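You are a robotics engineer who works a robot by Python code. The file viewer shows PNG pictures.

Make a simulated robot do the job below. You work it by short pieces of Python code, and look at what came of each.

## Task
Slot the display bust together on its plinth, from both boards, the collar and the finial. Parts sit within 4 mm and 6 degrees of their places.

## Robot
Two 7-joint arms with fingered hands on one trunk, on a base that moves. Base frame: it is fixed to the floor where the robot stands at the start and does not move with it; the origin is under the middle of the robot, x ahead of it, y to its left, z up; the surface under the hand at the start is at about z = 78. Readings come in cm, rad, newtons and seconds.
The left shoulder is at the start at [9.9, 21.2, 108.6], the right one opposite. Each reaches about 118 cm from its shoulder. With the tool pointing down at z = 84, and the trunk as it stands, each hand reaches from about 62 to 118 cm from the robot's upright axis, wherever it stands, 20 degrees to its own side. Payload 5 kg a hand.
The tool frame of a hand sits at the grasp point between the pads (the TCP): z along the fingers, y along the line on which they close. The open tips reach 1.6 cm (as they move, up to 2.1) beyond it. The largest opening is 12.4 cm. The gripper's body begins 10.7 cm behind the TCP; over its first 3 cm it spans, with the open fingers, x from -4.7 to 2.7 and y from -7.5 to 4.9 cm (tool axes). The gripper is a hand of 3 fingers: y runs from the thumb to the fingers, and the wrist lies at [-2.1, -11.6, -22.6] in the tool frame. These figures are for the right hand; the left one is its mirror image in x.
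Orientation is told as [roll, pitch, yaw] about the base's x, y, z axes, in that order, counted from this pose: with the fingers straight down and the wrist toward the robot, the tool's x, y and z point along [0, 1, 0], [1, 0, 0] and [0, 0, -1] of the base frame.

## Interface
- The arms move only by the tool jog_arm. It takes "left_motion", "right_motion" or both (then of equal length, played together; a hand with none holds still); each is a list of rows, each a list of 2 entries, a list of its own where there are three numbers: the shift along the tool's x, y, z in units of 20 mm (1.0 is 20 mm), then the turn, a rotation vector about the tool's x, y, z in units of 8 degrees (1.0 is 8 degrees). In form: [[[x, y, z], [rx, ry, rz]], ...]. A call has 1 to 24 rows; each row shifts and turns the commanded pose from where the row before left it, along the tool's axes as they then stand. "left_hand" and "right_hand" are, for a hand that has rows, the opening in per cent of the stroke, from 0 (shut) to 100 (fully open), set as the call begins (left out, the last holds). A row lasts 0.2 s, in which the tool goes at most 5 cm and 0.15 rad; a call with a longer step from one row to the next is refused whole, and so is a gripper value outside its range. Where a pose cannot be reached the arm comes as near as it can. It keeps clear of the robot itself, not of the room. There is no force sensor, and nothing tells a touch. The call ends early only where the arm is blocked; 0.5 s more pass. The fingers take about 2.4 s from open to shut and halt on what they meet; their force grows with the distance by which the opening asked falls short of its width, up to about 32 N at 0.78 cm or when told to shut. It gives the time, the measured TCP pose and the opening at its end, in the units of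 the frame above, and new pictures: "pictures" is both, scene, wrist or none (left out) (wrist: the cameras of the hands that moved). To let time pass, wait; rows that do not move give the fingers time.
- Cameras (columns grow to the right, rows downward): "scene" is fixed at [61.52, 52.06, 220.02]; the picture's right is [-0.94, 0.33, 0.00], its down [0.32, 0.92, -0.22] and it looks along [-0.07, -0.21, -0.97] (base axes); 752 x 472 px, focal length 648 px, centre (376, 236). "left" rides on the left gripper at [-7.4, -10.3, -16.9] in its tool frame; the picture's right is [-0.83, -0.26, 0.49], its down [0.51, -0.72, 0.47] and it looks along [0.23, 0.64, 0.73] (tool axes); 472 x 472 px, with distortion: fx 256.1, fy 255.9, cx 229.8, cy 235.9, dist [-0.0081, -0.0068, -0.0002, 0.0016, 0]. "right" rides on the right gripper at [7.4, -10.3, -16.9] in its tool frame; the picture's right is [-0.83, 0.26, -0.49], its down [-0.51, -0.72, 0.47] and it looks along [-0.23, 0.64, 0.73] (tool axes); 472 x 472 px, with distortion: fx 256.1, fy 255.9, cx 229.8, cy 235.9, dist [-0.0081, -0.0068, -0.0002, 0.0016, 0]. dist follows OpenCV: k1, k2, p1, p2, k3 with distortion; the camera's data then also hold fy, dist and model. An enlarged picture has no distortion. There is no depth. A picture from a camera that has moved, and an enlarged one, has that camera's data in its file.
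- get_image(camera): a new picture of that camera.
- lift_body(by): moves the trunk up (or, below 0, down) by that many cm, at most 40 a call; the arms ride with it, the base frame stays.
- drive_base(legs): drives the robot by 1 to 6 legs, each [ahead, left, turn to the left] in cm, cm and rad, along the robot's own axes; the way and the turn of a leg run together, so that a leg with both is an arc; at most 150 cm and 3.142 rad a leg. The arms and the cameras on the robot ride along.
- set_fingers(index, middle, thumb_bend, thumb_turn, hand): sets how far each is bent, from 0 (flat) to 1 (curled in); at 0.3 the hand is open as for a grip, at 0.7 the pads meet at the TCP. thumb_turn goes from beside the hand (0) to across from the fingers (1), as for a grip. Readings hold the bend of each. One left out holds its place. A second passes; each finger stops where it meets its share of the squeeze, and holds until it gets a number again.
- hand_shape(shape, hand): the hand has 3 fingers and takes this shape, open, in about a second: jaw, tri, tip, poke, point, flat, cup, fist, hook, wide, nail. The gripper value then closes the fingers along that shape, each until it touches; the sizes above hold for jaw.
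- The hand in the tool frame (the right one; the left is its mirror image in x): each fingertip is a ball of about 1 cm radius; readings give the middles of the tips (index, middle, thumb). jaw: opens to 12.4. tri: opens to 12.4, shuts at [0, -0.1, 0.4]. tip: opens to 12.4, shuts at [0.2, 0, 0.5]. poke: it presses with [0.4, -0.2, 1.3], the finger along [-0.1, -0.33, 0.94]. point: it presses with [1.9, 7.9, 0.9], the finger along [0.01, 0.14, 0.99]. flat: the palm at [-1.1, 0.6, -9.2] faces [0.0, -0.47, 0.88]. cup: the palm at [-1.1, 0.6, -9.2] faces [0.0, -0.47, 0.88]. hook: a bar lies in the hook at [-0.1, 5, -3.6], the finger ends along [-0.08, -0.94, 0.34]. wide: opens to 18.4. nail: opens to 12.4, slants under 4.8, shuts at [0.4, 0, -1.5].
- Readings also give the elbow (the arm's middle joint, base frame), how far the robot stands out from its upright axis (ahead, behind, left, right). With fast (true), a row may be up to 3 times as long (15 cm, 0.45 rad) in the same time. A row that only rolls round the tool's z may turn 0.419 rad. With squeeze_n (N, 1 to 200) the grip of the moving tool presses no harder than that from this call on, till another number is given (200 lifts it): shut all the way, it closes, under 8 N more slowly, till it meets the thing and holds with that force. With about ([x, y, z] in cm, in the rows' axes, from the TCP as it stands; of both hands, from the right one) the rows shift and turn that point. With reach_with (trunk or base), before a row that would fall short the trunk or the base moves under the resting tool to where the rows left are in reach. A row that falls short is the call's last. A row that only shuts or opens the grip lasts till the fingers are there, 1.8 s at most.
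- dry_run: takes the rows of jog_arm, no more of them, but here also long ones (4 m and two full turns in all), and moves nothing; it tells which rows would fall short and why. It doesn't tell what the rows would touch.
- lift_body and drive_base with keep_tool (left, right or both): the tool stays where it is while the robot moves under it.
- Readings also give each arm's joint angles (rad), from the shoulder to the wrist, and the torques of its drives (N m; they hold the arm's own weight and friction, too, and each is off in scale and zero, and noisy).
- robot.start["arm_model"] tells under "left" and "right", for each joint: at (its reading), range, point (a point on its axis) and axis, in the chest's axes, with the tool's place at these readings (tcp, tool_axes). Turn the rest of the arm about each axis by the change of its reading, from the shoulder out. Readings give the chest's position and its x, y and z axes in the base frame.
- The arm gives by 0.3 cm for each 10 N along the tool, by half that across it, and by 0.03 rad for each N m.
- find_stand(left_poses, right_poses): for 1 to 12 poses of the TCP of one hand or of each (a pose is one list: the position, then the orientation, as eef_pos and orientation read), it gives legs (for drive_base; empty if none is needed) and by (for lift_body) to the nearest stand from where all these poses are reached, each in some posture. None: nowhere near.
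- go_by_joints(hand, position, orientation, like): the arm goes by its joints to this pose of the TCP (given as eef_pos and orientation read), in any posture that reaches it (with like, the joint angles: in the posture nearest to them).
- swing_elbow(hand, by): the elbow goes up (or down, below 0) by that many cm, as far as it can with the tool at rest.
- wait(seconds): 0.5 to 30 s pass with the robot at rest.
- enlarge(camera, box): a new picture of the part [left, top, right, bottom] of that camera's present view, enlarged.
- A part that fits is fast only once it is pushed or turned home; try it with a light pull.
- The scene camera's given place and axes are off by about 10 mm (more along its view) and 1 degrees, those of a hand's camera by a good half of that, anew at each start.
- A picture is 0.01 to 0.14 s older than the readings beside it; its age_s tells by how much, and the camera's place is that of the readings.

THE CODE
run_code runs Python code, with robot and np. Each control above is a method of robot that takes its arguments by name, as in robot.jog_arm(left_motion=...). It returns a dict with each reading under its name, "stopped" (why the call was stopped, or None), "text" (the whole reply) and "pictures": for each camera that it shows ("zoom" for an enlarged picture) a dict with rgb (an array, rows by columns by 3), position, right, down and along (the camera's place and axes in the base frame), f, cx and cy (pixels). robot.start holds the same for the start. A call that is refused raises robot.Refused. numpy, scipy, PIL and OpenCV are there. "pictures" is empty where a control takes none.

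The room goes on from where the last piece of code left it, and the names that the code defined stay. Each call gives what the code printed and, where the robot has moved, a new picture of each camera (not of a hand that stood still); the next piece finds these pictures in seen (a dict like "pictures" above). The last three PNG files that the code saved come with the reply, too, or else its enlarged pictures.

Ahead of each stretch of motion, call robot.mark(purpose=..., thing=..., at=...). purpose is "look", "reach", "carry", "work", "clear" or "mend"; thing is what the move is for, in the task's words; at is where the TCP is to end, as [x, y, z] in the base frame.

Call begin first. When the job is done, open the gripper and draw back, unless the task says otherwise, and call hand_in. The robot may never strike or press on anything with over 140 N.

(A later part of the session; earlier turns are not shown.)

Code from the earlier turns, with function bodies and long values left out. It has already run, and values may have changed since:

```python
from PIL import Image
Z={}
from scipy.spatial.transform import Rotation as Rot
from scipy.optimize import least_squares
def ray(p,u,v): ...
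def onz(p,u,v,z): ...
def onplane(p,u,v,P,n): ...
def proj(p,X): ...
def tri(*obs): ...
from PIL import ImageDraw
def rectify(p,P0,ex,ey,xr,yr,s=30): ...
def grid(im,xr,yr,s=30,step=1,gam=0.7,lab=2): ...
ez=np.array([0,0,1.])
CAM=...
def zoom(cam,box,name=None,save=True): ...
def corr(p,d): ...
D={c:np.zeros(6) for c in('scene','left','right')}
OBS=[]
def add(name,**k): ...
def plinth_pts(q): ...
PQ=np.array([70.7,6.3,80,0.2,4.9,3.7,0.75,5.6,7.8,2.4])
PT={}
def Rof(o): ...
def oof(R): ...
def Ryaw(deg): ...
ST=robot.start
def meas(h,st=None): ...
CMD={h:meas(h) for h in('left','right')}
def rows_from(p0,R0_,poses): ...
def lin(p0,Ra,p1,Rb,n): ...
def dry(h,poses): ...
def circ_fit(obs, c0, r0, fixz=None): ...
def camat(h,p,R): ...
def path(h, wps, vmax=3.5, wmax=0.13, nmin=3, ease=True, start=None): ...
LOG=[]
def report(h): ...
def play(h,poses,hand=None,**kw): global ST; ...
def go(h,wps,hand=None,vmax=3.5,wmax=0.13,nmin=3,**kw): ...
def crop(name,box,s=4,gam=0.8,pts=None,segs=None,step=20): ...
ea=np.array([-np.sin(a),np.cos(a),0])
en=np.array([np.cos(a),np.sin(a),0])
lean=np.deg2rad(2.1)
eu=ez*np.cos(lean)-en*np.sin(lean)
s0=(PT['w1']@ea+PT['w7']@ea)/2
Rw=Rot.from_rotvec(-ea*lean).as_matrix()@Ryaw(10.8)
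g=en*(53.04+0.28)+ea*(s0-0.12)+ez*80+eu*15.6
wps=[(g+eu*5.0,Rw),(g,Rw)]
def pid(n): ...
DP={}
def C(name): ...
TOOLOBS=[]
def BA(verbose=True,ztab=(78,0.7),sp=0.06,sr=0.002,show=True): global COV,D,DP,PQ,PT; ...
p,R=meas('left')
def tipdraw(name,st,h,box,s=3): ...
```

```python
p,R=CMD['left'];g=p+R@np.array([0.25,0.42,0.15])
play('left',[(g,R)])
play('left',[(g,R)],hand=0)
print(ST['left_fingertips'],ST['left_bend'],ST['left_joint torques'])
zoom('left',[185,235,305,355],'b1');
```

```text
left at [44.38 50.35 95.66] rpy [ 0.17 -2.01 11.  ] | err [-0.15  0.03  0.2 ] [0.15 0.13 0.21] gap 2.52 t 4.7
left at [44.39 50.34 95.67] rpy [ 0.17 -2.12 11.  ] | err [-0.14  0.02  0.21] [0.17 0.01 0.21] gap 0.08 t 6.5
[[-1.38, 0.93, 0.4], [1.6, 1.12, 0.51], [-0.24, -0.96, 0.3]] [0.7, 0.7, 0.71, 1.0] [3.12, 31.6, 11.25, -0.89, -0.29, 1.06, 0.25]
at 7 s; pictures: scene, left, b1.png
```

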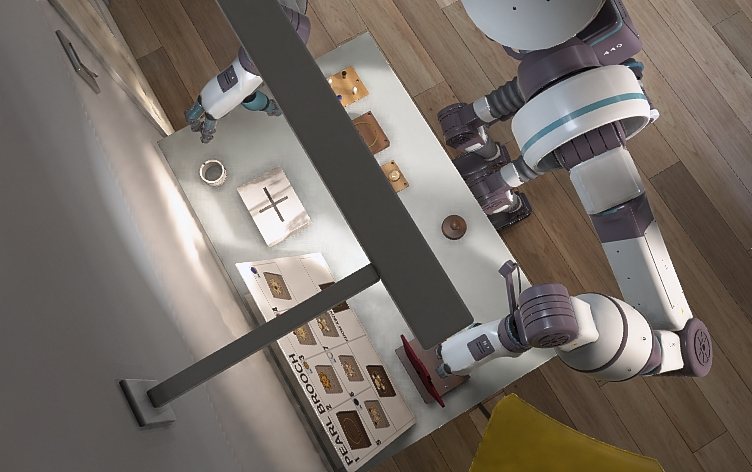

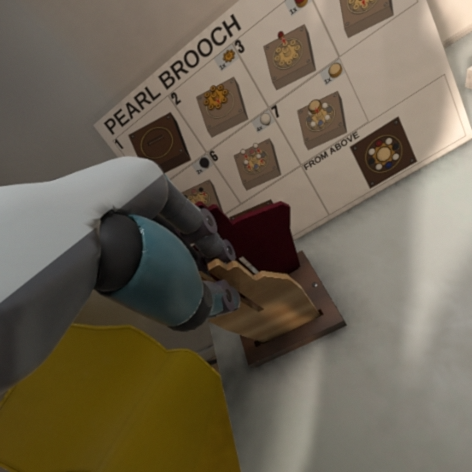

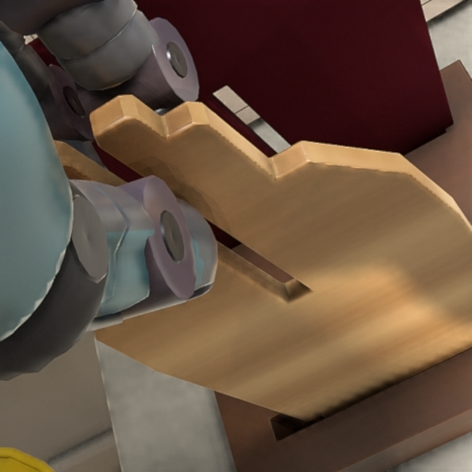

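```python
AM=robot.start['arm_model']
def fk(h,q,st=None):
    st=st or ST;m=AM[h];T=np.eye(4);A=np.array(st['chest axes']).T;c=np.array(st['chest position']);pts=[];axs=[]
    for i in range(7):
        p=np.array(m['point'][i]);a=np.array(m['axis'][i]);a=a/np.linalg.norm(a)
        pts.append(c+A@(T[:3,:3]@p+T[:3,3]));axs.append(A@T[:3,:3]@a)
        R=Rot.from_rotvec(a*(q[i]-m['at'][i])).as_matrix();M=np.eye(4);M[:3,:3]=R;M[:3,3]=p-R@p;T=T@M
    tcp=c+A@(T[:3,:3]@np.array(m['tcp'])+T[:3,3]);R=A@T[:3,:3]@np.array(m['tool_axes']).T
    return tcp,R,np.array(pts),np.array(axs)
def simik(h,q,poses,st=None,k=0.0):
    q=np.array(q,float);out=[];rg=np.array(AM[h]['range'])
    for p,R in poses:
        for it in range(30):
            t,Rc,P,Ax=fk(h,q,st);e=np.r_[(p-t)/100,Rot.from_matrix(R@Rc.T).as_rotvec()*0.3]
            J=np.r_[np.cross(Ax,(t-P)/100).T,Ax.T*0.3];Ji=np.linalg.pinv(J)
            dq=Ji@e
            if it<3: dq+=k*(np.eye(7)-Ji@J)@(rg.mean(1)-q)
            q=np.clip(q+dq*min(1,0.1/np.abs(dq).max()),rg[:,0],rg[:,1])
        out.append((q.copy(),fk(h,q,st)[2]))
    return out
t,R,P,_=fk('left',ST['left_joint angles']);print(t,P[3],ST['left_elbow'],P[5])
ps=lin(*meas('left',robot.start),*meas('left',LOG[0]),6)+lin(*meas('left',LOG[0]),*meas('left',LOG[1]),6)
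for k in (0,0.03):
    o=simik('left',robot.start['left_joint angles'],ps,k=k);print(o[5][1][3],o[5][0],o[-1][1][3],o[-1][0])
p,R=CMD['left'];yawP=np.rad2deg(PQ[3])
wps=[(p+eu*4.5,R),([45.5,47,104],Ryaw(8)),([53,28,104],Ryaw(-25)),([64,12,103],Ryaw(-62)),([70.3,6.3,101],Ryaw(yawP-90))]
ps=path('left',wps)
for k in (0,0.03):
  for (q,P),(pp,_) in list(zip(simik('left',ST['left_joint angles'],ps,k=k),ps))[::3]: print(pp,'elbow',P[3],'wrist',P[5],q)
r=robot.dry_run(left_motion=rows_from(*CMD['left'],ps[:24]));print(len(ps),r.keys(),r['text'])
```

```text
[44.61 50.28 95.5 ] [ 2.06 63.79 88.03] [2.18, 63.69, 88.08] [ 32.    49.92 117.59]
[11.92 64.94 89.04] [ 0.61  1.09  0.89  2.39  1.32 -2.01  0.56] [ 8.93 60.63 81.3 ] [ 0.51  0.91  0.92  2.48  1.17 -1.96  0.45]
[11.92 64.94 89.04] [ 0.61  1.09  0.89  2.39  1.32 -2.01  0.56] [ 8.4  60.9  81.72] [ 0.49  0.92  0.93  2.48  1.18 -1.95  0.46]
[44.47 50.3  97.27] elbow [ 2.9  64.43 89.1 ] wrist [ 31.88  50.08 119.38] [ 0.2   1.06  1.11  2.46  1.28 -1.76  0.54]
[ 46.08  45.53 103.93] elbow [ 7.85 67.92 98.08] wrist [ 34.33  46.57 126.47] [ 0.27  1.28  1.09  2.42  1.47 -1.76  0.66]
[ 49.74  36.26 104.  ] elbow [ 11.44  69.06 106.5 ] wrist [ 38.74  40.5  126.55] [ 0.26  1.48  0.96  2.43  1.58 -1.49  0.63]
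[ 53.66  27.1  103.93] elbow [ 16.77  67.79 117.45] wrist [ 44.33  34.3  126.48] [ 0.19  1.74  0.88  2.38  1.69 -1.17  0.52]
[ 59.25  18.9  103.43] elbow [ 25.01  63.27 125.9 ] wrist [ 52.75  28.73 125.98] [ 0.01  2.01  0.91  2.24  1.87 -0.9   0.21]
[ 65.14  10.99 102.63] elbow [ 34.85  57.11 128.29] wrist [ 62.2   22.41 125.18] [-0.21  2.23  1.05  2.03  2.12 -0.83 -0.21]
[ 70.3   6.3 101. ] elbow [ 42.02  52.1  126.37] wrist [ 70.27  18.08 123.55] [-0.39  2.37  1.17  1.82  2.27 -0.9  -0.56]
[44.47 50.3  97.27] elbow [ 3.46 64.24 88.49] wrist [ 31.88  50.08 119.38] [ 0.24  1.05  1.09  2.46  1.27 -1.78  0.54]
[ 46.08  45.53 103.93] elbow [ 9.52 67.55 96.35] wrist [ 34.33  46.57 126.47] [ 0.42  1.26  0.97  2.42  1.45 -1.82  0.65]
[ 49.74  36.26 104.  ] elbow [ 12.49  68.92 104.96] wrist [ 38.74  40.5  126.55] [ 0.55  1.45  0.69  2.43  1.57 -1.54  0.63]
[ 53.66  27.1  103.93] elbow [ 14.72  66.95 121.99] wrist [ 44.33  34.3  126.48] [ 0.52  1.83  0.5   2.38  1.73 -1.06  0.5 ]
[ 59.25  18.9  103.43] elbow [ 23.03  61.08 131.71] wrist [ 52.75  28.73 125.98] [ 0.23  2.11  0.64  2.24  1.98 -0.76  0.14]
[ 65.14  10.99 102.63] elbow [ 33.77  55.73 131.78] wrist [ 62.2   22.41 125.18] [-0.1   2.28  0.9   2.03  2.22 -0.76 -0.29]
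[ 70.3   6.3 101. ] elbow [ 41.48  51.41 128.39] wrist [ 70.27  18.08 123.55] [-0.33  2.39  1.08  1.82  2.34 -0.86 -0.61]
19 dict_keys(['stopped', 'text', 'every row is in reach', 'left fingertips at the last pose, as now bent (base frame)', 'pictures']) every row is in reach
left fingertips at the last pose, as now bent (base frame): [[69.1, 5.2, 100.7], [72.1, 5.6, 100.6], [69.9, 7.3, 100.8]]
at 7 s; pictures: scene
```

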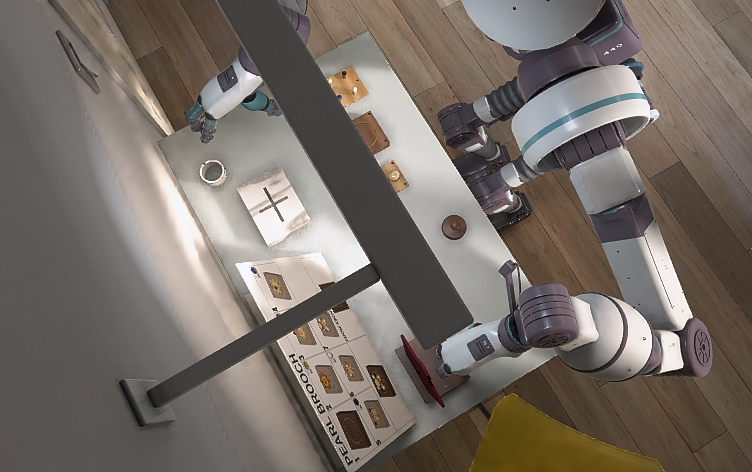

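```python
e1=onz(C('p5'),46,40,77.6);e2=onz(C('p5'),275,470,77.6);print('table far edge en',e1@en,e2@en)
def play2(pl,pr,lh=None,rh=None,**kw):
    global ST
    n=max(len(pl),len(pr));pl=pl+[pl[-1]]*(n-len(pl));pr=pr+[pr[-1]]*(n-len(pr))
    a=dict(left_motion=rows_from(*CMD['left'],pl),right_motion=rows_from(*CMD['right'],pr))
    if lh is not None:a['left_hand']=lh
    if rh is not None:a['right_hand']=rh
    ST=robot.jog_arm(**a,**kw);CMD['left']=pl[-1];CMD['right']=pr[-1];LOG.append(ST)
    if ST['stopped']: print('STOPPED',ST['stopped']);print(ST['text'])
    report('left');report('right')
p,R=CMD['left']
pl=[(p+eu*0.6,R),(p+eu*1.8,R),(p+eu*3.4,R)]
pl+=path('left',[(p+eu*6,R),([45.5,46,104],Ryaw(7)),([53,28,104],Ryaw(-25)),([64,12,103],Ryaw(-62)),([70.35,6.3,100],Ryaw(yawP-90))],start=pl[-1],vmax=3.5)
pr=path('right',[([81.2,-5.9,91],Ryaw(92))],wmax=0.125)
print(len(pl),len(pr))
n=len(pl);r=robot.dry_run(left_motion=rows_from(*CMD['left'],pl),right_motion=rows_from(*CMD['right'],pr+[pr[-1]]*(n-len(pr))));print(r['text'])
for (q,P),(pp,_) in list(zip(simik('right',ST['right_joint angles'],pr),pr))[::3]: print(pp,'elbow',P[3],'wrist',P[5],q)
```

```text
table far edge en 86.7870873932577 86.77866440056944
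21 15
every row is in reach
left fingertips at the last pose, as now bent (base frame): [[69.1, 5.2, 99.7], [72.1, 5.5, 99.6], [70.0, 7.3, 99.8]]
right fingertips at the last pose, as now bent (base frame): [[80.1, 1.1, 90.5], [82.6, 1.3, 90.4], [81.5, -13.2, 90.7]]
[ 69.69  -3.52 104.94] elbow [ 52.54 -42.56 102.53] wrist [ 58.28  -6.41 127.49] [ 2.01  0.52 -0.89  2.05  0.99 -1.96  1.1 ]
[ 72.25  -4.05 101.84] elbow [ 50.49 -45.34  99.64] wrist [ 62.46 -10.6  124.39] [ 1.93  0.58 -0.86  2.    1.07 -1.72  0.74]
[74.9  -4.6  98.64] elbow [ 49.25 -46.38  97.26] wrist [ 67.99 -14.13 121.19] [ 1.86  0.61 -0.84  1.89  1.22 -1.54  0.31]
[77.54 -5.14 95.43] elbow [ 49.34 -45.46  95.68] wrist [ 74.37 -16.48 117.98] [ 1.83  0.59 -0.83  1.73  1.4  -1.48 -0.14]
[80.19 -5.69 92.23] elbow [ 50.65 -42.8   95.03] wrist [ 81.14 -17.42 114.78] [ 1.83  0.52 -0.83  1.53  1.57 -1.54 -0.6 ]
at 7 s; pictures: scene
```

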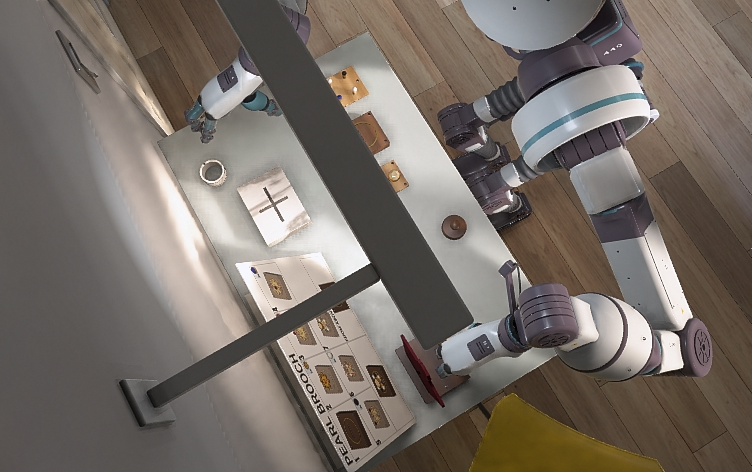

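```python
pr=path('right',[([81.2,-5.9,91],Ryaw(88))],wmax=0.125)
robot.mark(purpose='carry',thing='wooden board',at=[70.35,6.3,100])
play2(pl,pr,rh=66)
print(ST['left_elbow'],ST['right_elbow'],ST['left_fingertips'],ST['left_joint angles'])
```

```text
left at [ 70.4    6.31 100.15] rpy [  0.     0.   -79.41] | err [0.05 0.01 0.15] [-0.    0.    0.01] gap 0.09 t 11.2
right at [81.25 -5.95 90.84] rpy [ 0.11 -0.17 88.01] | err [ 0.05 -0.05 -0.16] [0.18 0.11 0.01] gap 8.25 t 11.2
[42.24, 52.35, 126.13] [50.86, -42.96, 96.56] [[-0.9, 0.6, 0.26], [1.73, 1.12, 0.47], [-0.26, -0.77, 0.29]] [-0.407, 2.37, 1.171, 1.822, 2.257, -0.897, -0.559]
at 11 s; pictures: scene, right, left
```

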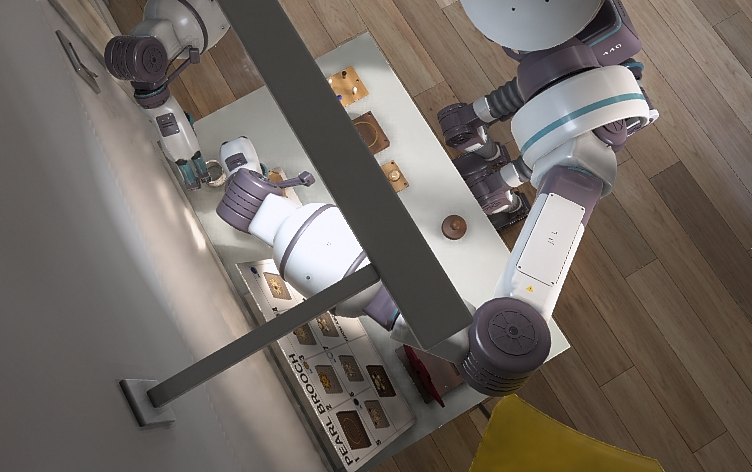

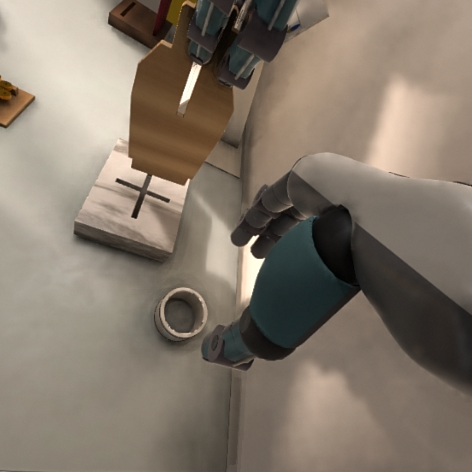

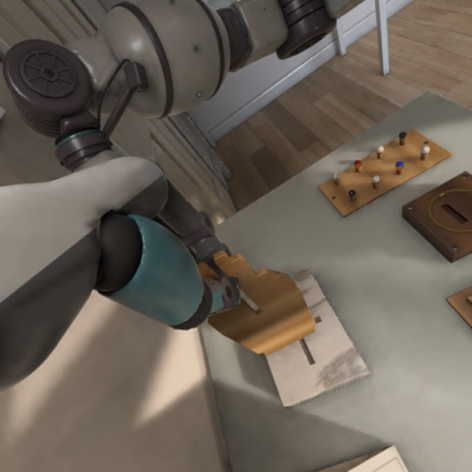

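```python
Z['l2']=seen['left'];CAM['l2']='left';Z['r2']=seen['right'];CAM['r2']='right';Z['s2']=seen['scene'];CAM['s2']='scene'
zoom('right',[105,135,205,235],'c1');
zoom('right',[100,0,280,180],'c2');
zoom('left',[190,235,330,375],'c3');
```

```text
at 11 s; pictures: c1.png, c2.png, c3.png
```

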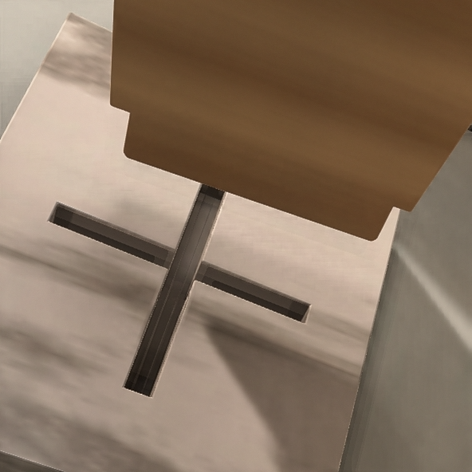

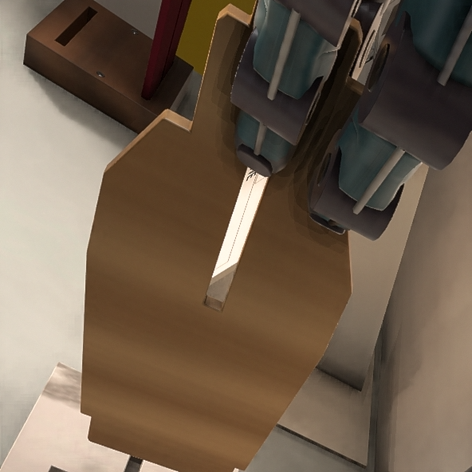

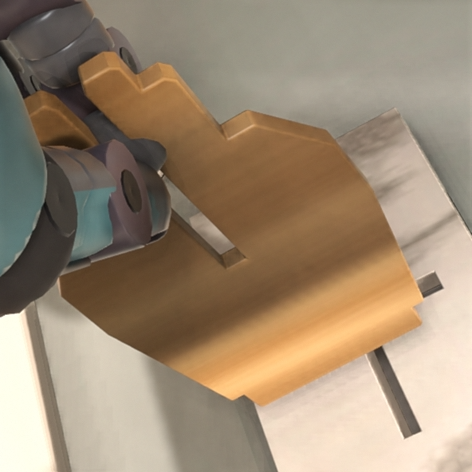

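```python
zoom('right',[65,130,205,270],'c4');
zoom('left',[250,265,395,410],'c5');
zoom('right',[140,270,225,355],'c6');
```

```text
at 11 s; pictures: c4.png, c5.png, c6.png
```

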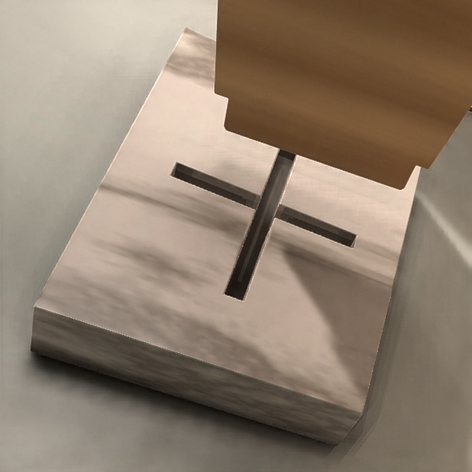

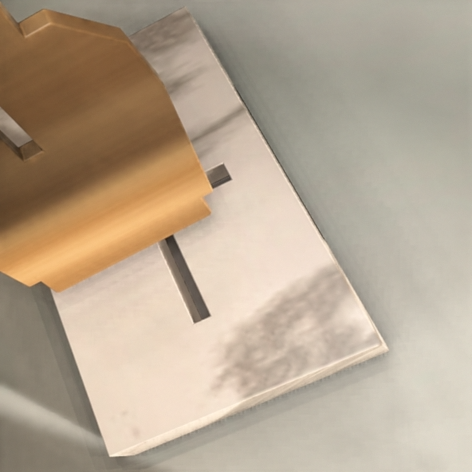

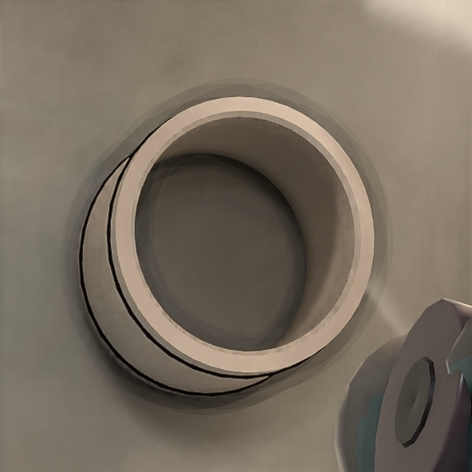

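```python
add('c1',Snp=(57,202),Snm=(47,220),Sfp=(311,304),Sfm=(306,323),Lmn=(122,387),Lmf=(152,397),Pnp=(71,12))
add('c4',Pnm=(34,305),Bnm=(31,349),Pfm=(361,413),Pnp=(187,27))
add('c5',Pnm=(186,7),Pnp=(383,343),Bnp=(389,349),Pfp=(108,456),Lpf=(194,323),Lpn=(211,316),Snp=(232,179),Snm=(224,163))
BA(show=False)
# board model: s along width, t across thickness, h up from the body's bottom edge
WN=['tw','td','bw','cw','ch','dw','dh','ew','eh','nw','nh','tnw','top','sw','sh','t']
W0=dict(tw=3.5,td=1.4,bw=4.0,cw=4.5,ch=9.2,dw=4.4,dh=11.5,ew=3.05,eh=13.8,nw=2.2,nh=17.1,tnw=1.3,top=18.3,sw=0.33,sh=8.3,t=0.55)
def wpt(W,k):
    return dict(tab=(W['tw'],-W['td']),inn=(W['tw'],0),body=(W['bw'],0),chest=(W['cw'],W['ch']),sh2=(W['dw'],W['dh']),sh1=(W['ew'],W['eh']),nb=(W['nw'],W['eh']),nt=(W['nw'],W['nh']),tb=(W['tnw'],W['nh']),tt=(W['tnw'],W['top']),st=(W['sw'],W['top']),sb=(W['sw'],W['sh']))[k]
def bpoint(pose,W,k,side,face,fn=wpt):
    s,h=fn(W,k);R=Rot.from_rotvec(pose[3:]).as_matrix()
    return pose[:3]+R@np.array([side*s,face*W['t']/2,h])
def outline(pose,W,face,keys=('tab','inn','body','chest','sh2','sh1','nb','nt','tb','tt','st','sb'),fn=wpt):
    L=[bpoint(pose,W,k,1,face,fn) for k in keys]+[bpoint(pose,W,k,-1,face,fn) for k in keys[::-1]]
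    return np.array(L+L[:1])
def fitboard(obs,pose0,W,free=(),fn=wpt,sig=0.3):
    def res(x,det=False):
        w=dict(W);w.update(zip(free,x[6:]));r=[]
        for n,k,side,face,uv in obs: r.append(proj(cs[n],bpoint(x[:6],w,k,side,face,fn))[0]-uv)
        if det: return r,w
        return np.r_[np.ravel(r)/1.3,(x[6:]-[W[k] for k in free])/np.array([0.05 if k=='t' else sig for k in free])]
    cs={o[0]:C(o[0]) for o in obs}
    s=least_squares(res,np.r_[pose0,[W[k] for k in free]],loss='soft_l1',f_scale=1.5)
    r,w=res(s.x,True)
    print('rms',np.sqrt(np.mean(np.square(r))),[(o[:4],e.round(1).tolist()) for o,e in zip(obs,r) if np.linalg.norm(e)>3])
    print('sd',np.sqrt(np.diag(np.linalg.inv(s.jac.T@s.jac)))[:6]*[1,1,1,57,57,57])
    return s.x[:6],w
def Rpl(): return Rot.from_euler('z',PQ[3]).as_matrix()
def rel(pose,extra=0):
    R=Rpl().T@Rot.from_rotvec(pose[3:]).as_matrix()@Rot.from_euler('z',-extra,degrees=True).as_matrix()
    print('in plinth frame: pos',Rpl().T@(pose[:3]-PQ[:3]),'rot deg',np.rad2deg(Rot.from_matrix(R).as_rotvec()))
obsW=[('c1','body',-1,-1,(110,105)),('c1','inn',-1,-1,(130,112)),('c1','tab',-1,-1,(123,156)),('c1','tab',1,-1,(376,242)),('c1','inn',1,-1,(393,207)),('c1','body',1,-1,(411,210)),
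('c2','sh2',-1,-1,(104,173)),('c2','sh1',-1,-1,(164,122)),('c2','nb',-1,-1,(190,130)),('c2','nt',-1,-1,(216,12)),('c2','sb',-1,-1,(203,306)),('c2','sb',1,-1,(222,311)),('c2','chest',1,-1,(353,297)),('c2','chest',-1,-1,(88,258)),
('c3','body',-1,1,(423,300)),('c3','inn',-1,1,(412,307)),('c3','tab',-1,1,(422,324)),('c3','tab',1,1,(260,406)),('c3','inn',1,1,(245,395)),('c3','body',1,1,(233,401)),('c3','chest',1,1,(60,292)),
('c3','sb',1,1,(225,268)),('c3','sb',-1,1,(248,258)),('c3','nb',-1,1,(228,140)),('c3','sh1',-1,1,(255,125)),('c3','tt',-1,1,(114,67)),('c3','tb',-1,1,(141,90)),('c3','nt',-1,1,(164,78)),('c3','sh2',-1,1,(335,141))]
poseW,W=fitboard(obsW,np.r_[70.3,6.3,84.4,0,0,PQ[3]],W0,WN)
print({k:round(v,2) for k,v in W.items()});rel(poseW)
a=crop('c3',(0,0,472,472),1.6,segs=[outline(poseW,W,1)],step=0);b=crop('c2',(0,0,472,472),1.6,segs=[outline(poseW,W,-1)],step=0)
Image.fromarray(np.hstack([a,b])).save('a.png')
```

```text
scene [-0.01 -0.25  0.17] [0.39 0.09 0.18] sd [0.35 0.4  0.39] [0.16 0.14 0.17]
left [ 0.25  0.28 -0.19] [0.23 0.52 0.03] sd [0.17 0.16 0.19] [0.17 0.17 0.14]
right [-0.12  0.34 -0.45] [-0.15 -0.32 -0.03] sd [0.17 0.17 0.19] [0.18 0.2  0.17]
   left[ 34.9   40.54 112.15  6 [-0.08 -0.03 -0.03] [-0.02 -0.07  0.03]
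   left[ 36.26  40.97 119.61  5 [ 0.06  0.05 -0.  ] [ 0.06  0.01 -0.11]
   left[ 43.83  36.57 123.56  6 [ 0.02 -0.02  0.03] [-0.02  0.07  0.08]
   left[ 61.3   15.12 117.04  3 [ 0.01  0.01 -0.01] [ 0.    0.03 -0.  ]
   right[ 58.93   3.95 122.43   [-0.02 -0.    0.  ] [ 0.02 -0.02 -0.02]
   right[ 73.48 -15.96 107.79   [ 0.01  0.01 -0.02] [-0.03 -0.    0.02]
plinth [69.57  6.2  80.85  0.18  4.57  3.58  0.74  5.45  7.44  2.95] deg 10.563997794730794 table 77.90457733317936
sd [0.08 0.08 0.25 0.   0.02 0.01 0.02 0.02 0.02 0.05]
rms 0.9635012755675098 cost 37.5889796069745
a4 w7 [ 2.89 -0.99]
rms 10.802626295050853 [(('c2', 'nb', -1, -1), [0.8, 4.7]), (('c2', 'nt', -1, -1), [3.9, 0.3]), (('c2', 'chest', 1, -1), [0.0, 3.4]), (('c2', 'chest', -1, -1), [7.9, -80.1]), (('c3', 'chest', 1, 1), [0.8, 7.9]), (('c3', 'nt', -1, 1), [9.6, -5.6])]
sd [0.01 0.02 0.05 0.11 0.15 0.22]
{'tw': np.float64(3.46), 'td': np.float64(1.76), 'bw': np.float64(3.95), 'cw': np.float64(4.55), 'ch': np.float64(11.2), 'dw': np.float64(4.34), 'dh': np.float64(11.47), 'ew': np.float64(2.89), 'eh': np.float64(13.83), 'nw': np.float64(2.12), 'nh': np.float64(17.01), 'tnw': np.float64(1.21), 'top': np.float64(18.15), 'sw': np.float64(0.36), 'sh': np.float64(8.38), 't': np.float64(0.59)}
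in plinth frame: pos [0.91 1.4  3.85] rot deg [ 6.63 -3.66  3.18]
at 11 s; pictures: a.png
```

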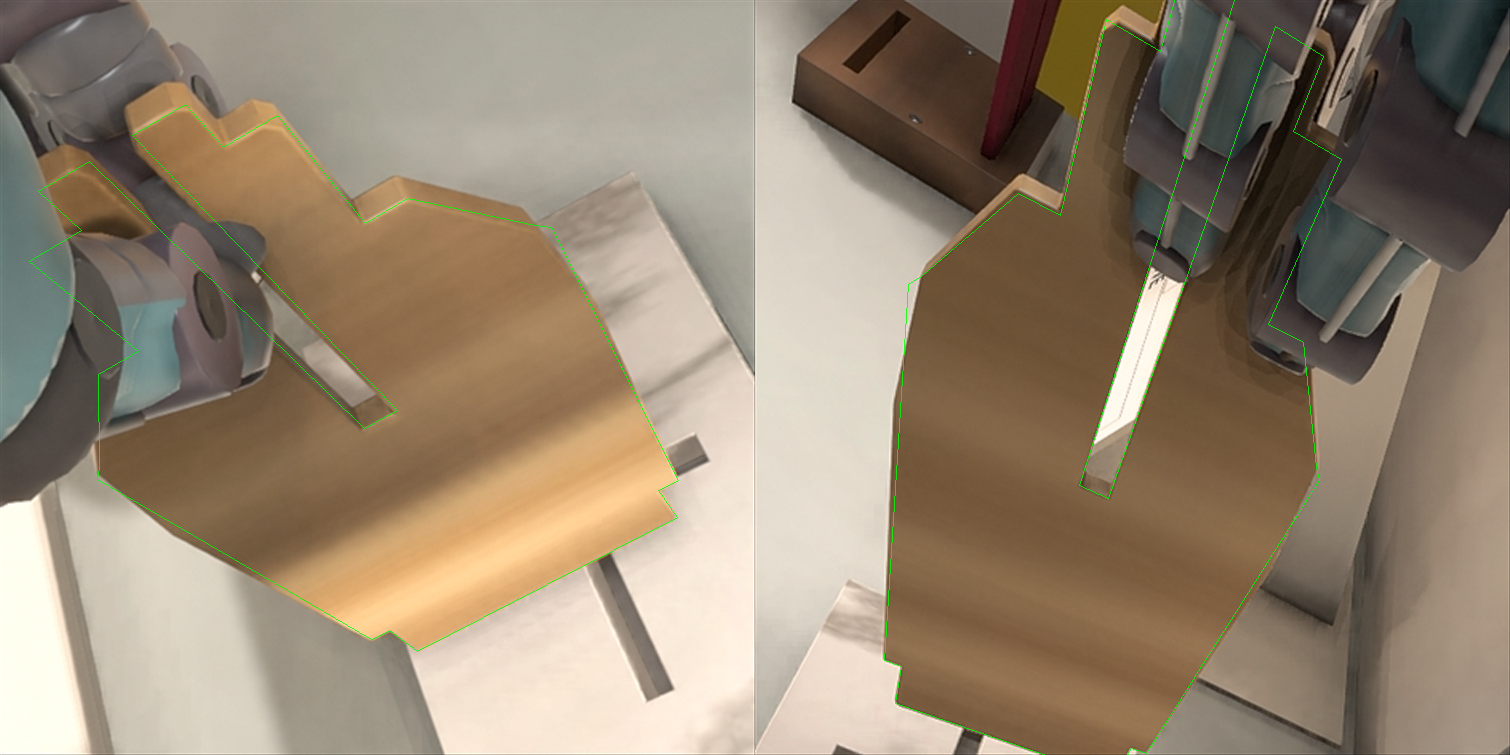

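```python
obsW=[o for o in obsW if not((o[1]=='chest' and o[2]==1) or (o[0]=='c3' and o[1]=='nt'))]+[('c2','sh2',1,-1,(353,297)),('c3','sh2',1,1,(60,292)),('c3','chest',1,1,(110,337))]
poseW,W=fitboard(obsW,poseW,W0,WN)
W={k:round(float(v),3) for k,v in W.items()};print(W);rel(poseW)
p,R=meas('left');Rb=Rot.from_rotvec(poseW[3:]).as_matrix()
print('board frame: tips',[Rb.T@(p+R@np.array(t)-poseW[:3]) for t in ST['left_fingertips']])
def target(h,pose,pos_pl,extra=0,Rrel=np.eye(3),base='meas'):
    p,R=meas(h) if base=='meas' else CMD[h];Rb=Rot.from_rotvec(pose[3:]).as_matrix()
    Rt=Rpl()@Rrel@Rot.from_euler('z',extra,degrees=True).as_matrix();Pt=PQ[:3]+Rpl()@np.array(pos_pl);dR=Rt@Rb.T
    return Pt+dR@(p-pose[:3]),dR@R
t=target('left',poseW,[0,0,W['td']+0.7]);print(t[0],np.rad2deg(oof(t[1])))
print(dry('left',[t,(t[0]-[0,0,2.6],t[1])]))
```

```text
rms 1.2785825673132205 [(('c2', 'nb', -1, -1), [-0.7, 3.9]), (('c3', 'sh2', 1, 1), [-0.3, 3.0])]
sd [0.01 0.02 0.05 0.11 0.1  0.2 ]
{'tw': 3.468, 'td': 1.745, 'bw': 3.959, 'cw': 4.566, 'ch': 8.2, 'dw': 4.392, 'dh': 11.461, 'ew': 2.962, 'eh': 13.853, 'nw': 2.231, 'nh': 17.017, 'tnw': 1.289, 'top': 18.164, 'sw': 0.365, 'sh': 8.393, 't': 0.567}
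in plinth frame: pos [0.92 1.41 3.81] rot deg [ 6.67 -3.39  3.12]
board frame: tips [array([-0.14, -0.24, 15.39]), array([ 2.44, -0.93, 15.1 ]), array([ 0.57,  1.08, 15.16])]
[70.3   6.68 98.83] [ -3.22  -6.75 -82.35]
every row is in reach
left fingertips at the last pose, as now bent (base frame): [[69.5, 6.0, 96.2], [72.1, 5.8, 95.9], [69.9, 7.3, 96.0]]
at 11 s; pictures: scene
```

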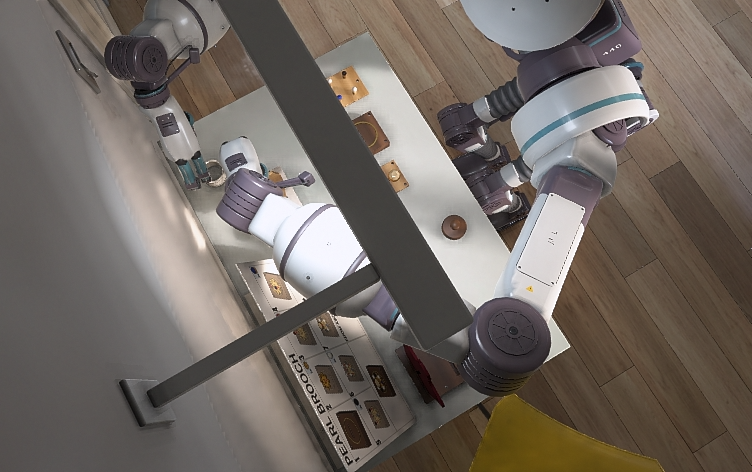

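```python
t=target('left',poseW,[0,0,W['td']+0.6])
robot.mark(purpose='carry',thing='wooden board',at=list(t[0]))
go('left',[t],vmax=1.0,wmax=0.05)
print(ST['left_fingertips'])
zoom('right',[100,135,200,235],'d1');
zoom('right',[100,10,280,190],'d2');
zoom('left',[195,235,335,375],'d3');
```

```text
left at [70.36  6.8  98.9 ] rpy [ -3.21  -6.59 -82.33] | err [0.06 0.12 0.17] [0.16 0.01 0.02] gap 0.12 t 12.4
[[-0.9, 0.6, 0.26], [1.62, 1.12, 0.52], [-0.22, -0.66, 0.25]]
at 12 s; pictures: scene, left, d1.png, d2.png, d3.png
```

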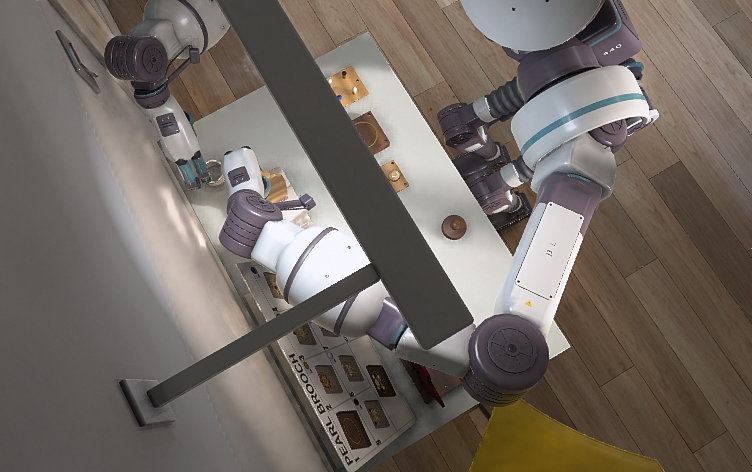

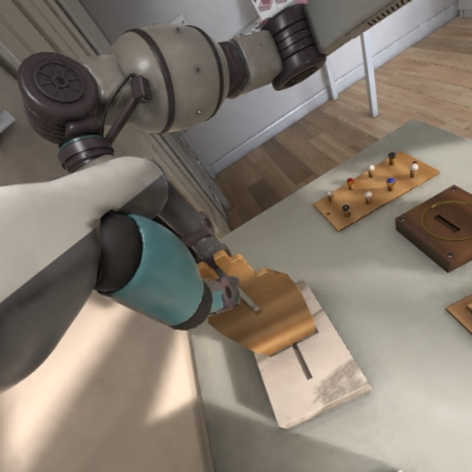

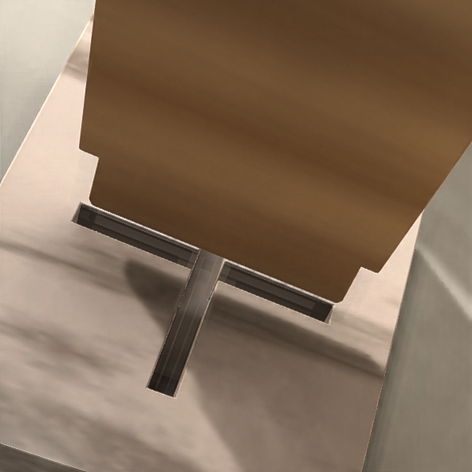

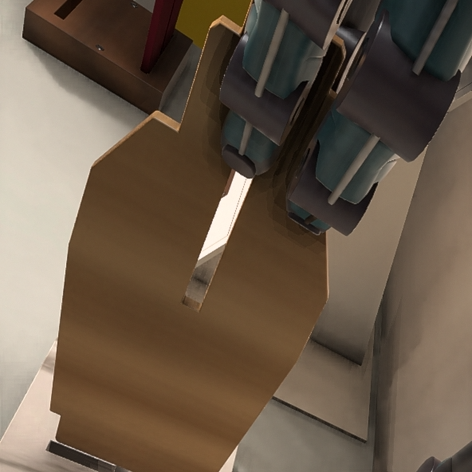

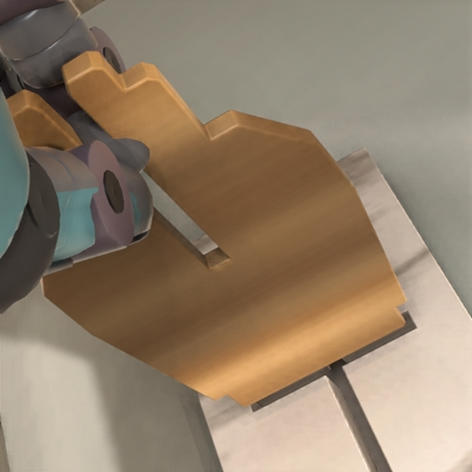

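```python
zoom('left',[250,305,330,385],'d4');
zoom('left',[250,275,405,430],'d5');
Image.fromarray(np.hstack([crop('d1',(60,130,160,240),5,step=10),crop('d1',(300,240,400,350),5,step=10)])).save('a.png')
```

```text
at 12 s; pictures: d4.png, d5.png, a.png
```

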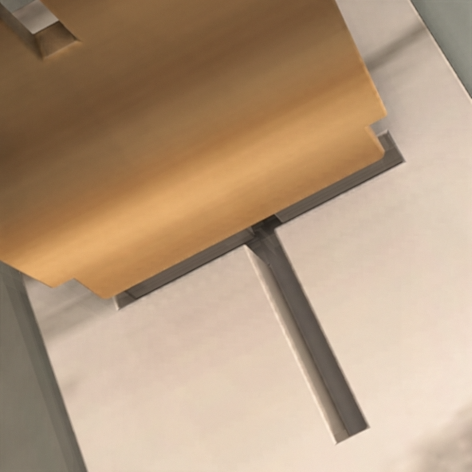

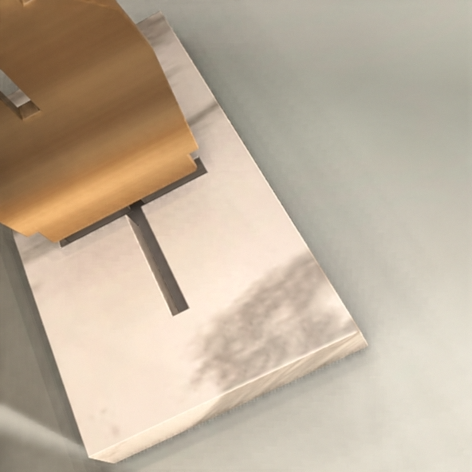

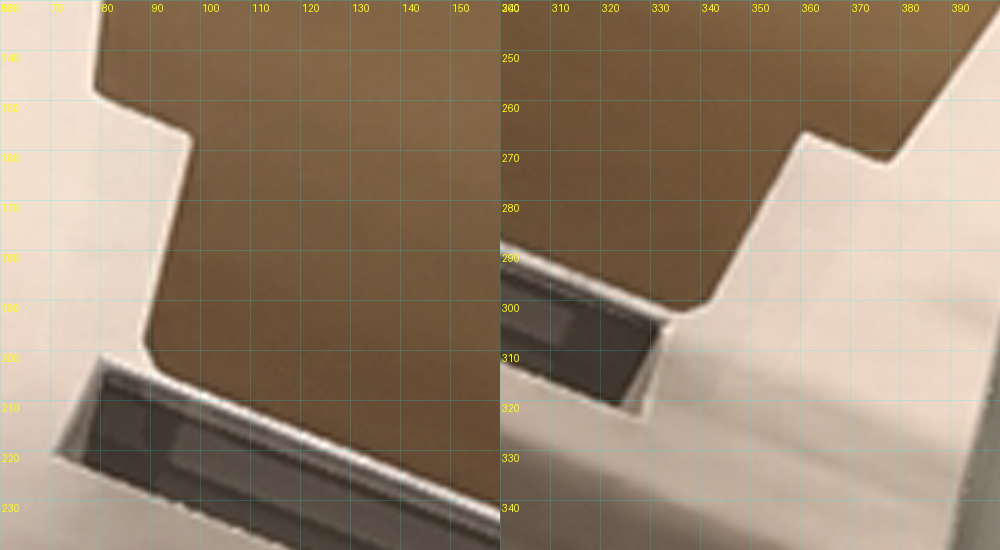

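```python
add('d1',Snp=(80,201),Snm=(70,220.5),Sfp=(334.5,304),Sfm=(328.5,323.5),Lmn=(145,387),Lmf=(176,397))
add('d4',Snp=(406,161),Snm=(388,130),Sfp=(117,311),Lpf=(335,444),Lpn=(370,427))
add('d5',Pnm=(160,12),Pnp=(361,332),Bnp=(367,344),Pfp=(88,458))
BA(show=False)
obsW2=[('d1','body',-1,-1,(78.5,148.5)),('d1','inn',-1,-1,(98.5,156.5)),('d1','tab',-1,-1,(87.7,203)),('d1','tab',1,-1,(339.5,304.5)),('d1','inn',1,-1,(360.5,265.5)),('d1','body',1,-1,(378,273.5)),
('d4','body',-1,1,(388,115)),('d4','inn',-1,1,(368,126)),('d4','tab',-1,1,(385,156)),('d4','tab',1,1,(106,301)),('d4','inn',1,1,(74,278)),('d4','body',1,1,(53,288)),('d4','sb',1,1,(43,57)),('d4','sb',-1,1,(80,41)),
('d3','nb',-1,1,(213,141)),('d3','sh1',-1,1,(239,125)),('d3','tt',-1,1,(98,66)),('d3','tb',-1,1,(125,90)),('d3','sh2',1,1,(44,293)),('d3','chest',1,1,(93,339)),('d3','sh2',-1,1,(319,143)),
('d2','sh2',-1,-1,(91,170)),('d2','sh1',-1,-1,(154,121)),('d2','nb',-1,-1,(177,131)),('d2','nt',-1,-1,(210,29)),('d2','sb',-1,-1,(182,304)),('d2','sb',1,-1,(199,311)),('d2','sh2',1,-1,(329,298)),('d2','chest',-1,-1,(69,245))]
poseW,W2=fitboard(obsW2,np.r_[PQ[:3]+[0,0,2.3],0,0,PQ[3]],W,WN,sig=0.1)
print({k:round(float(v),2) for k,v in W2.items()});rel(poseW)
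for sd_ in(-1,1): print([Rpl().T@(bpoint(poseW,W2,'tab',sd_,f)-PQ[:3]) for f in(-1,1)])
```

```text
scene [-0.   -0.15  0.09] [0.44 0.1  0.17] sd [0.33 0.37 0.36] [0.15 0.14 0.15]
left [ 0.2   0.32 -0.21] [0.24 0.56 0.  ] sd [0.16 0.15 0.17] [0.16 0.16 0.13]
right [-0.1   0.32 -0.49] [-0.16 -0.34 -0.03] sd [0.16 0.16 0.19] [0.17 0.19 0.16]
   left[ 34.9   40.54 112.15  6 [-0.08 -0.03 -0.03] [-0.02 -0.07  0.03]
   left[ 36.26  40.97 119.61  5 [ 0.06  0.05 -0.  ] [ 0.06  0.01 -0.11]
   left[ 43.83  36.57 123.56  6 [ 0.02 -0.03  0.03] [-0.03  0.07  0.07]
   left[ 61.3   15.12 117.04  3 [ 0.02 -0.01 -0.01] [ 0.03  0.04 -0.03]
   left[ 62.26  18.   114.91  2 [-0.01  0.02  0.01] [-0.02 -0.    0.05]
   right[ 58.93   3.95 122.43   [-0.02 -0.    0.  ] [ 0.03 -0.02 -0.04]
   right[ 73.48 -15.95 107.79   [-0.  0.  0.] [-0.03  0.    0.03]
   right[ 73.48 -15.96 107.79   [ 0.01  0.01 -0.02] [-0.01 -0.01  0.01]
plinth [69.54  6.21 80.88  0.19  4.57  3.59  0.75  5.45  7.45  2.93] deg 10.60239267179366 table 77.94327638079825
sd [0.07 0.07 0.24 0.   0.02 0.01 0.01 0.02 0.02 0.05]
rms 0.9764033369113685 cost 42.83034230753785
a4 w7 [ 2.88 -0.99]
rms 1.487010120525979 [(('d3', 'tb', -1, 1), [0.7, 6.2]), (('d3', 'chest', 1, 1), [-0.7, -4.0]), (('d2', 'nb', -1, -1), [0.5, 3.5])]
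sd [0.01 0.01 0.04 0.09 0.08 0.15]
{'tw': 3.46, 'td': 1.8, 'bw': 3.97, 'cw': 4.58, 'ch': 8.29, 'dw': 4.37, 'dh': 11.45, 'ew': 2.95, 'eh': 13.83, 'nw': 2.21, 'nh': 16.88, 'tnw': 1.26, 'top': 18.18, 'sw': 0.35, 'sh': 8.41, 't': 0.54}
in plinth frame: pos [0.13 0.09 2.51] rot deg [ 0.18 -0.29  0.04]
[array([-3.32, -0.18,  0.69]), array([-3.33,  0.36,  0.69])]
[array([ 3.6 , -0.17,  0.73]), array([3.6 , 0.37, 0.73])]
at 12 s; pictures: none, as the robot has not moved
```

```python
W=W2
def inhand(h,pose):
    p,R=meas(h);return R.T@(pose[:3]-p),R.T@Rot.from_rotvec(pose[3:]).as_matrix()
def nowpose(h,IH):
    p,R=meas(h);return np.r_[p+R@IH[0],Rot.from_matrix(R@IH[1]).as_rotvec()]
def comp(h,t):
    p,R=meas(h);return t[0]+(CMD[h][0]-p), t[1]@R.T@CMD[h][1]
IH=inhand('left',poseW)
t=comp('left',target('left',poseW,[0,0,W['td']+0.1]))
robot.mark(purpose='carry',thing='wooden board',at=list(t[0]))
play('left',lin(*CMD['left'],*t,2))
rel(nowpose('left',IH))
zoom('right',[100,135,200,235],'e1');
zoom('left',[250,305,330,385],'e4');
```

```text
left at [70.25  6.72 98.28] rpy [ -3.38  -7.05 -82.33] | err [-0.01  0.1   0.17] [-0.09 -0.14  0.04] gap 0.12 t 13.2
in plinth frame: pos [-0.05 -0.09  1.89] rot deg [-0.27 -0.1   0.02]
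at 13 s; pictures: scene, left, e1.png, e4.png
```

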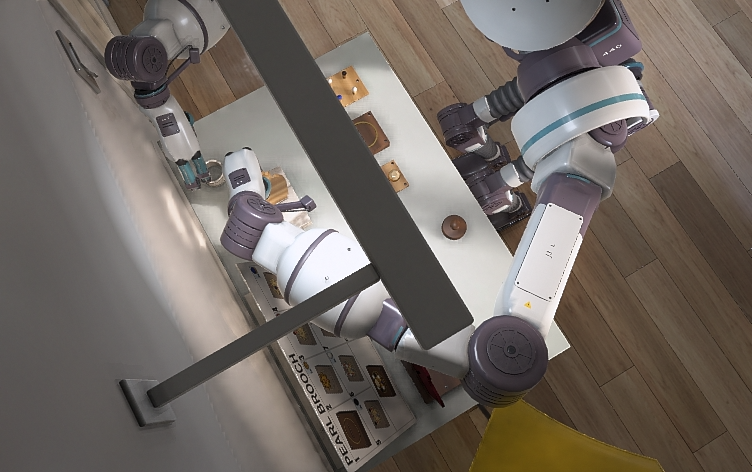

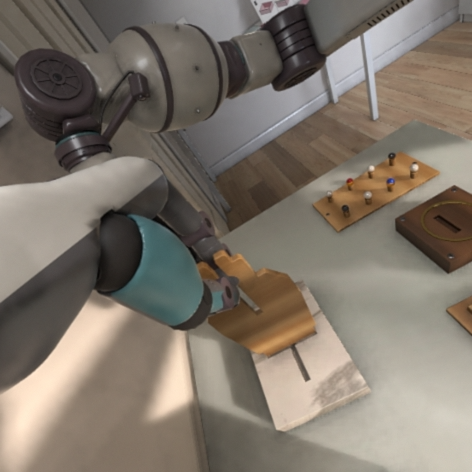

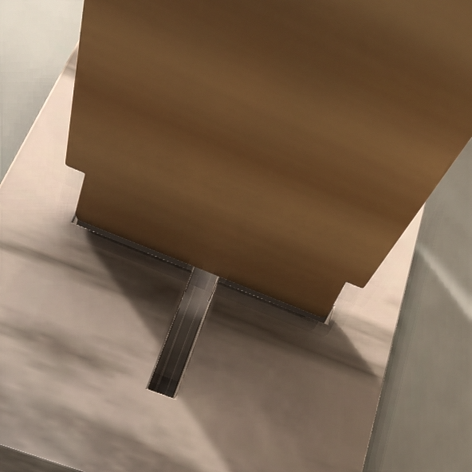

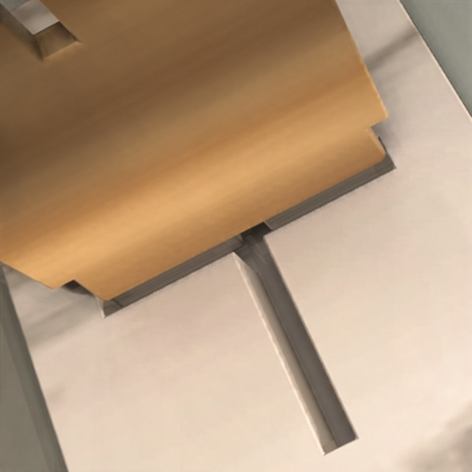

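```python
p,R=CMD['left'];d=Rpl()@np.array([0.04,0.08,0])
robot.mark(purpose='carry',thing='wooden board',at=list(p+d-[0,0,1.9]))
play('left',[(p+d,R),(p+d-[0,0,0.3],R),(p+d-[0,0,0.6],R),(p+d-[0,0,0.9],R)])
rel(nowpose('left',IH));print(ST['left_fingertips'],ST['left_joint torques'],LOG[-2]['left_joint torques'])
zoom('right',[100,135,200,235],'e1');
zoom('left',[250,305,330,385],'e4');
```

```text
left at [70.33  6.79 98.11] rpy [ -3.32  -7.39 -82.22] | err [0.05 0.08 0.9 ] [-0.42 -0.24  0.16] gap 0.08 t 14.2
in plinth frame: pos [ 0.05 -0.13  1.73] rot deg [-0.62 -0.14  0.14]
[[-0.9, 0.6, 0.26], [1.62, 1.12, 0.52], [-0.16, -0.79, 0.35]] [20.99, 3.56, 9.97, -2.54, -0.17, -0.39, 0.11] [29.06, 3.22, 18.93, -5.23, 0.96, 1.1, 0.25]
at 14 s; pictures: scene, e1.png, e4.png
```

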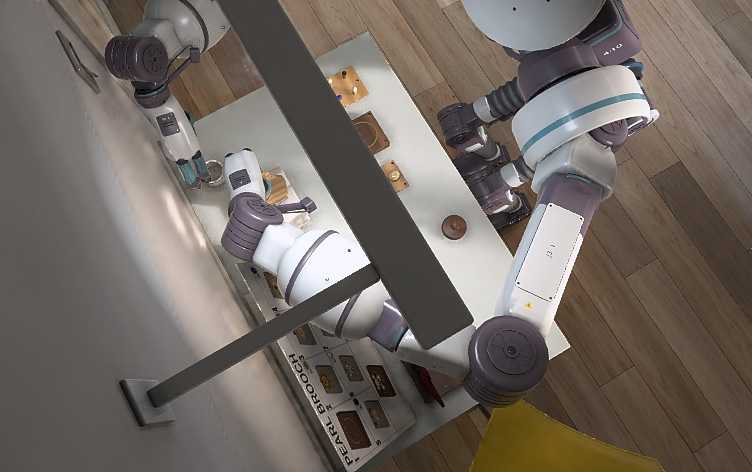

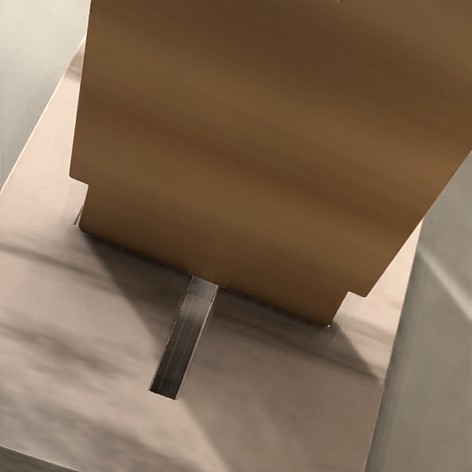

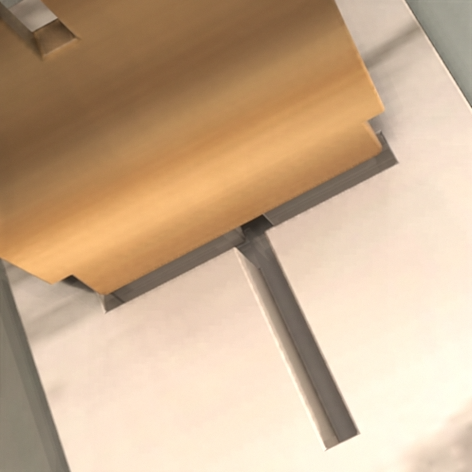

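```python
zoom('right',[108,160,188,240],'f1');
zoom('right',[100,10,280,190],'f2');
zoom('left',[195,235,335,375],'f3');
Image.fromarray(np.vstack([np.hstack([crop('f1',(30,70,150,190),5,step=10),crop('f1',(310,190,430,310),5,step=10)]),np.hstack([crop('e4',(30,230,150,350),5,step=10),crop('e4',(320,80,440,200),5,step=10)])])).save('a.png')
print(ST['right_eef_pos'],ST['right_orientation'],LOG[-2]['right_eef_pos'],LOG[-2]['right_orientation'])
```

```text
[81.17, -5.96, 90.92] [0.0, -0.004, 1.536] [81.24, -5.95, 90.85] [0.002, -0.004, 1.536]
at 14 s; pictures: f2.png, f3.png, a.png
```

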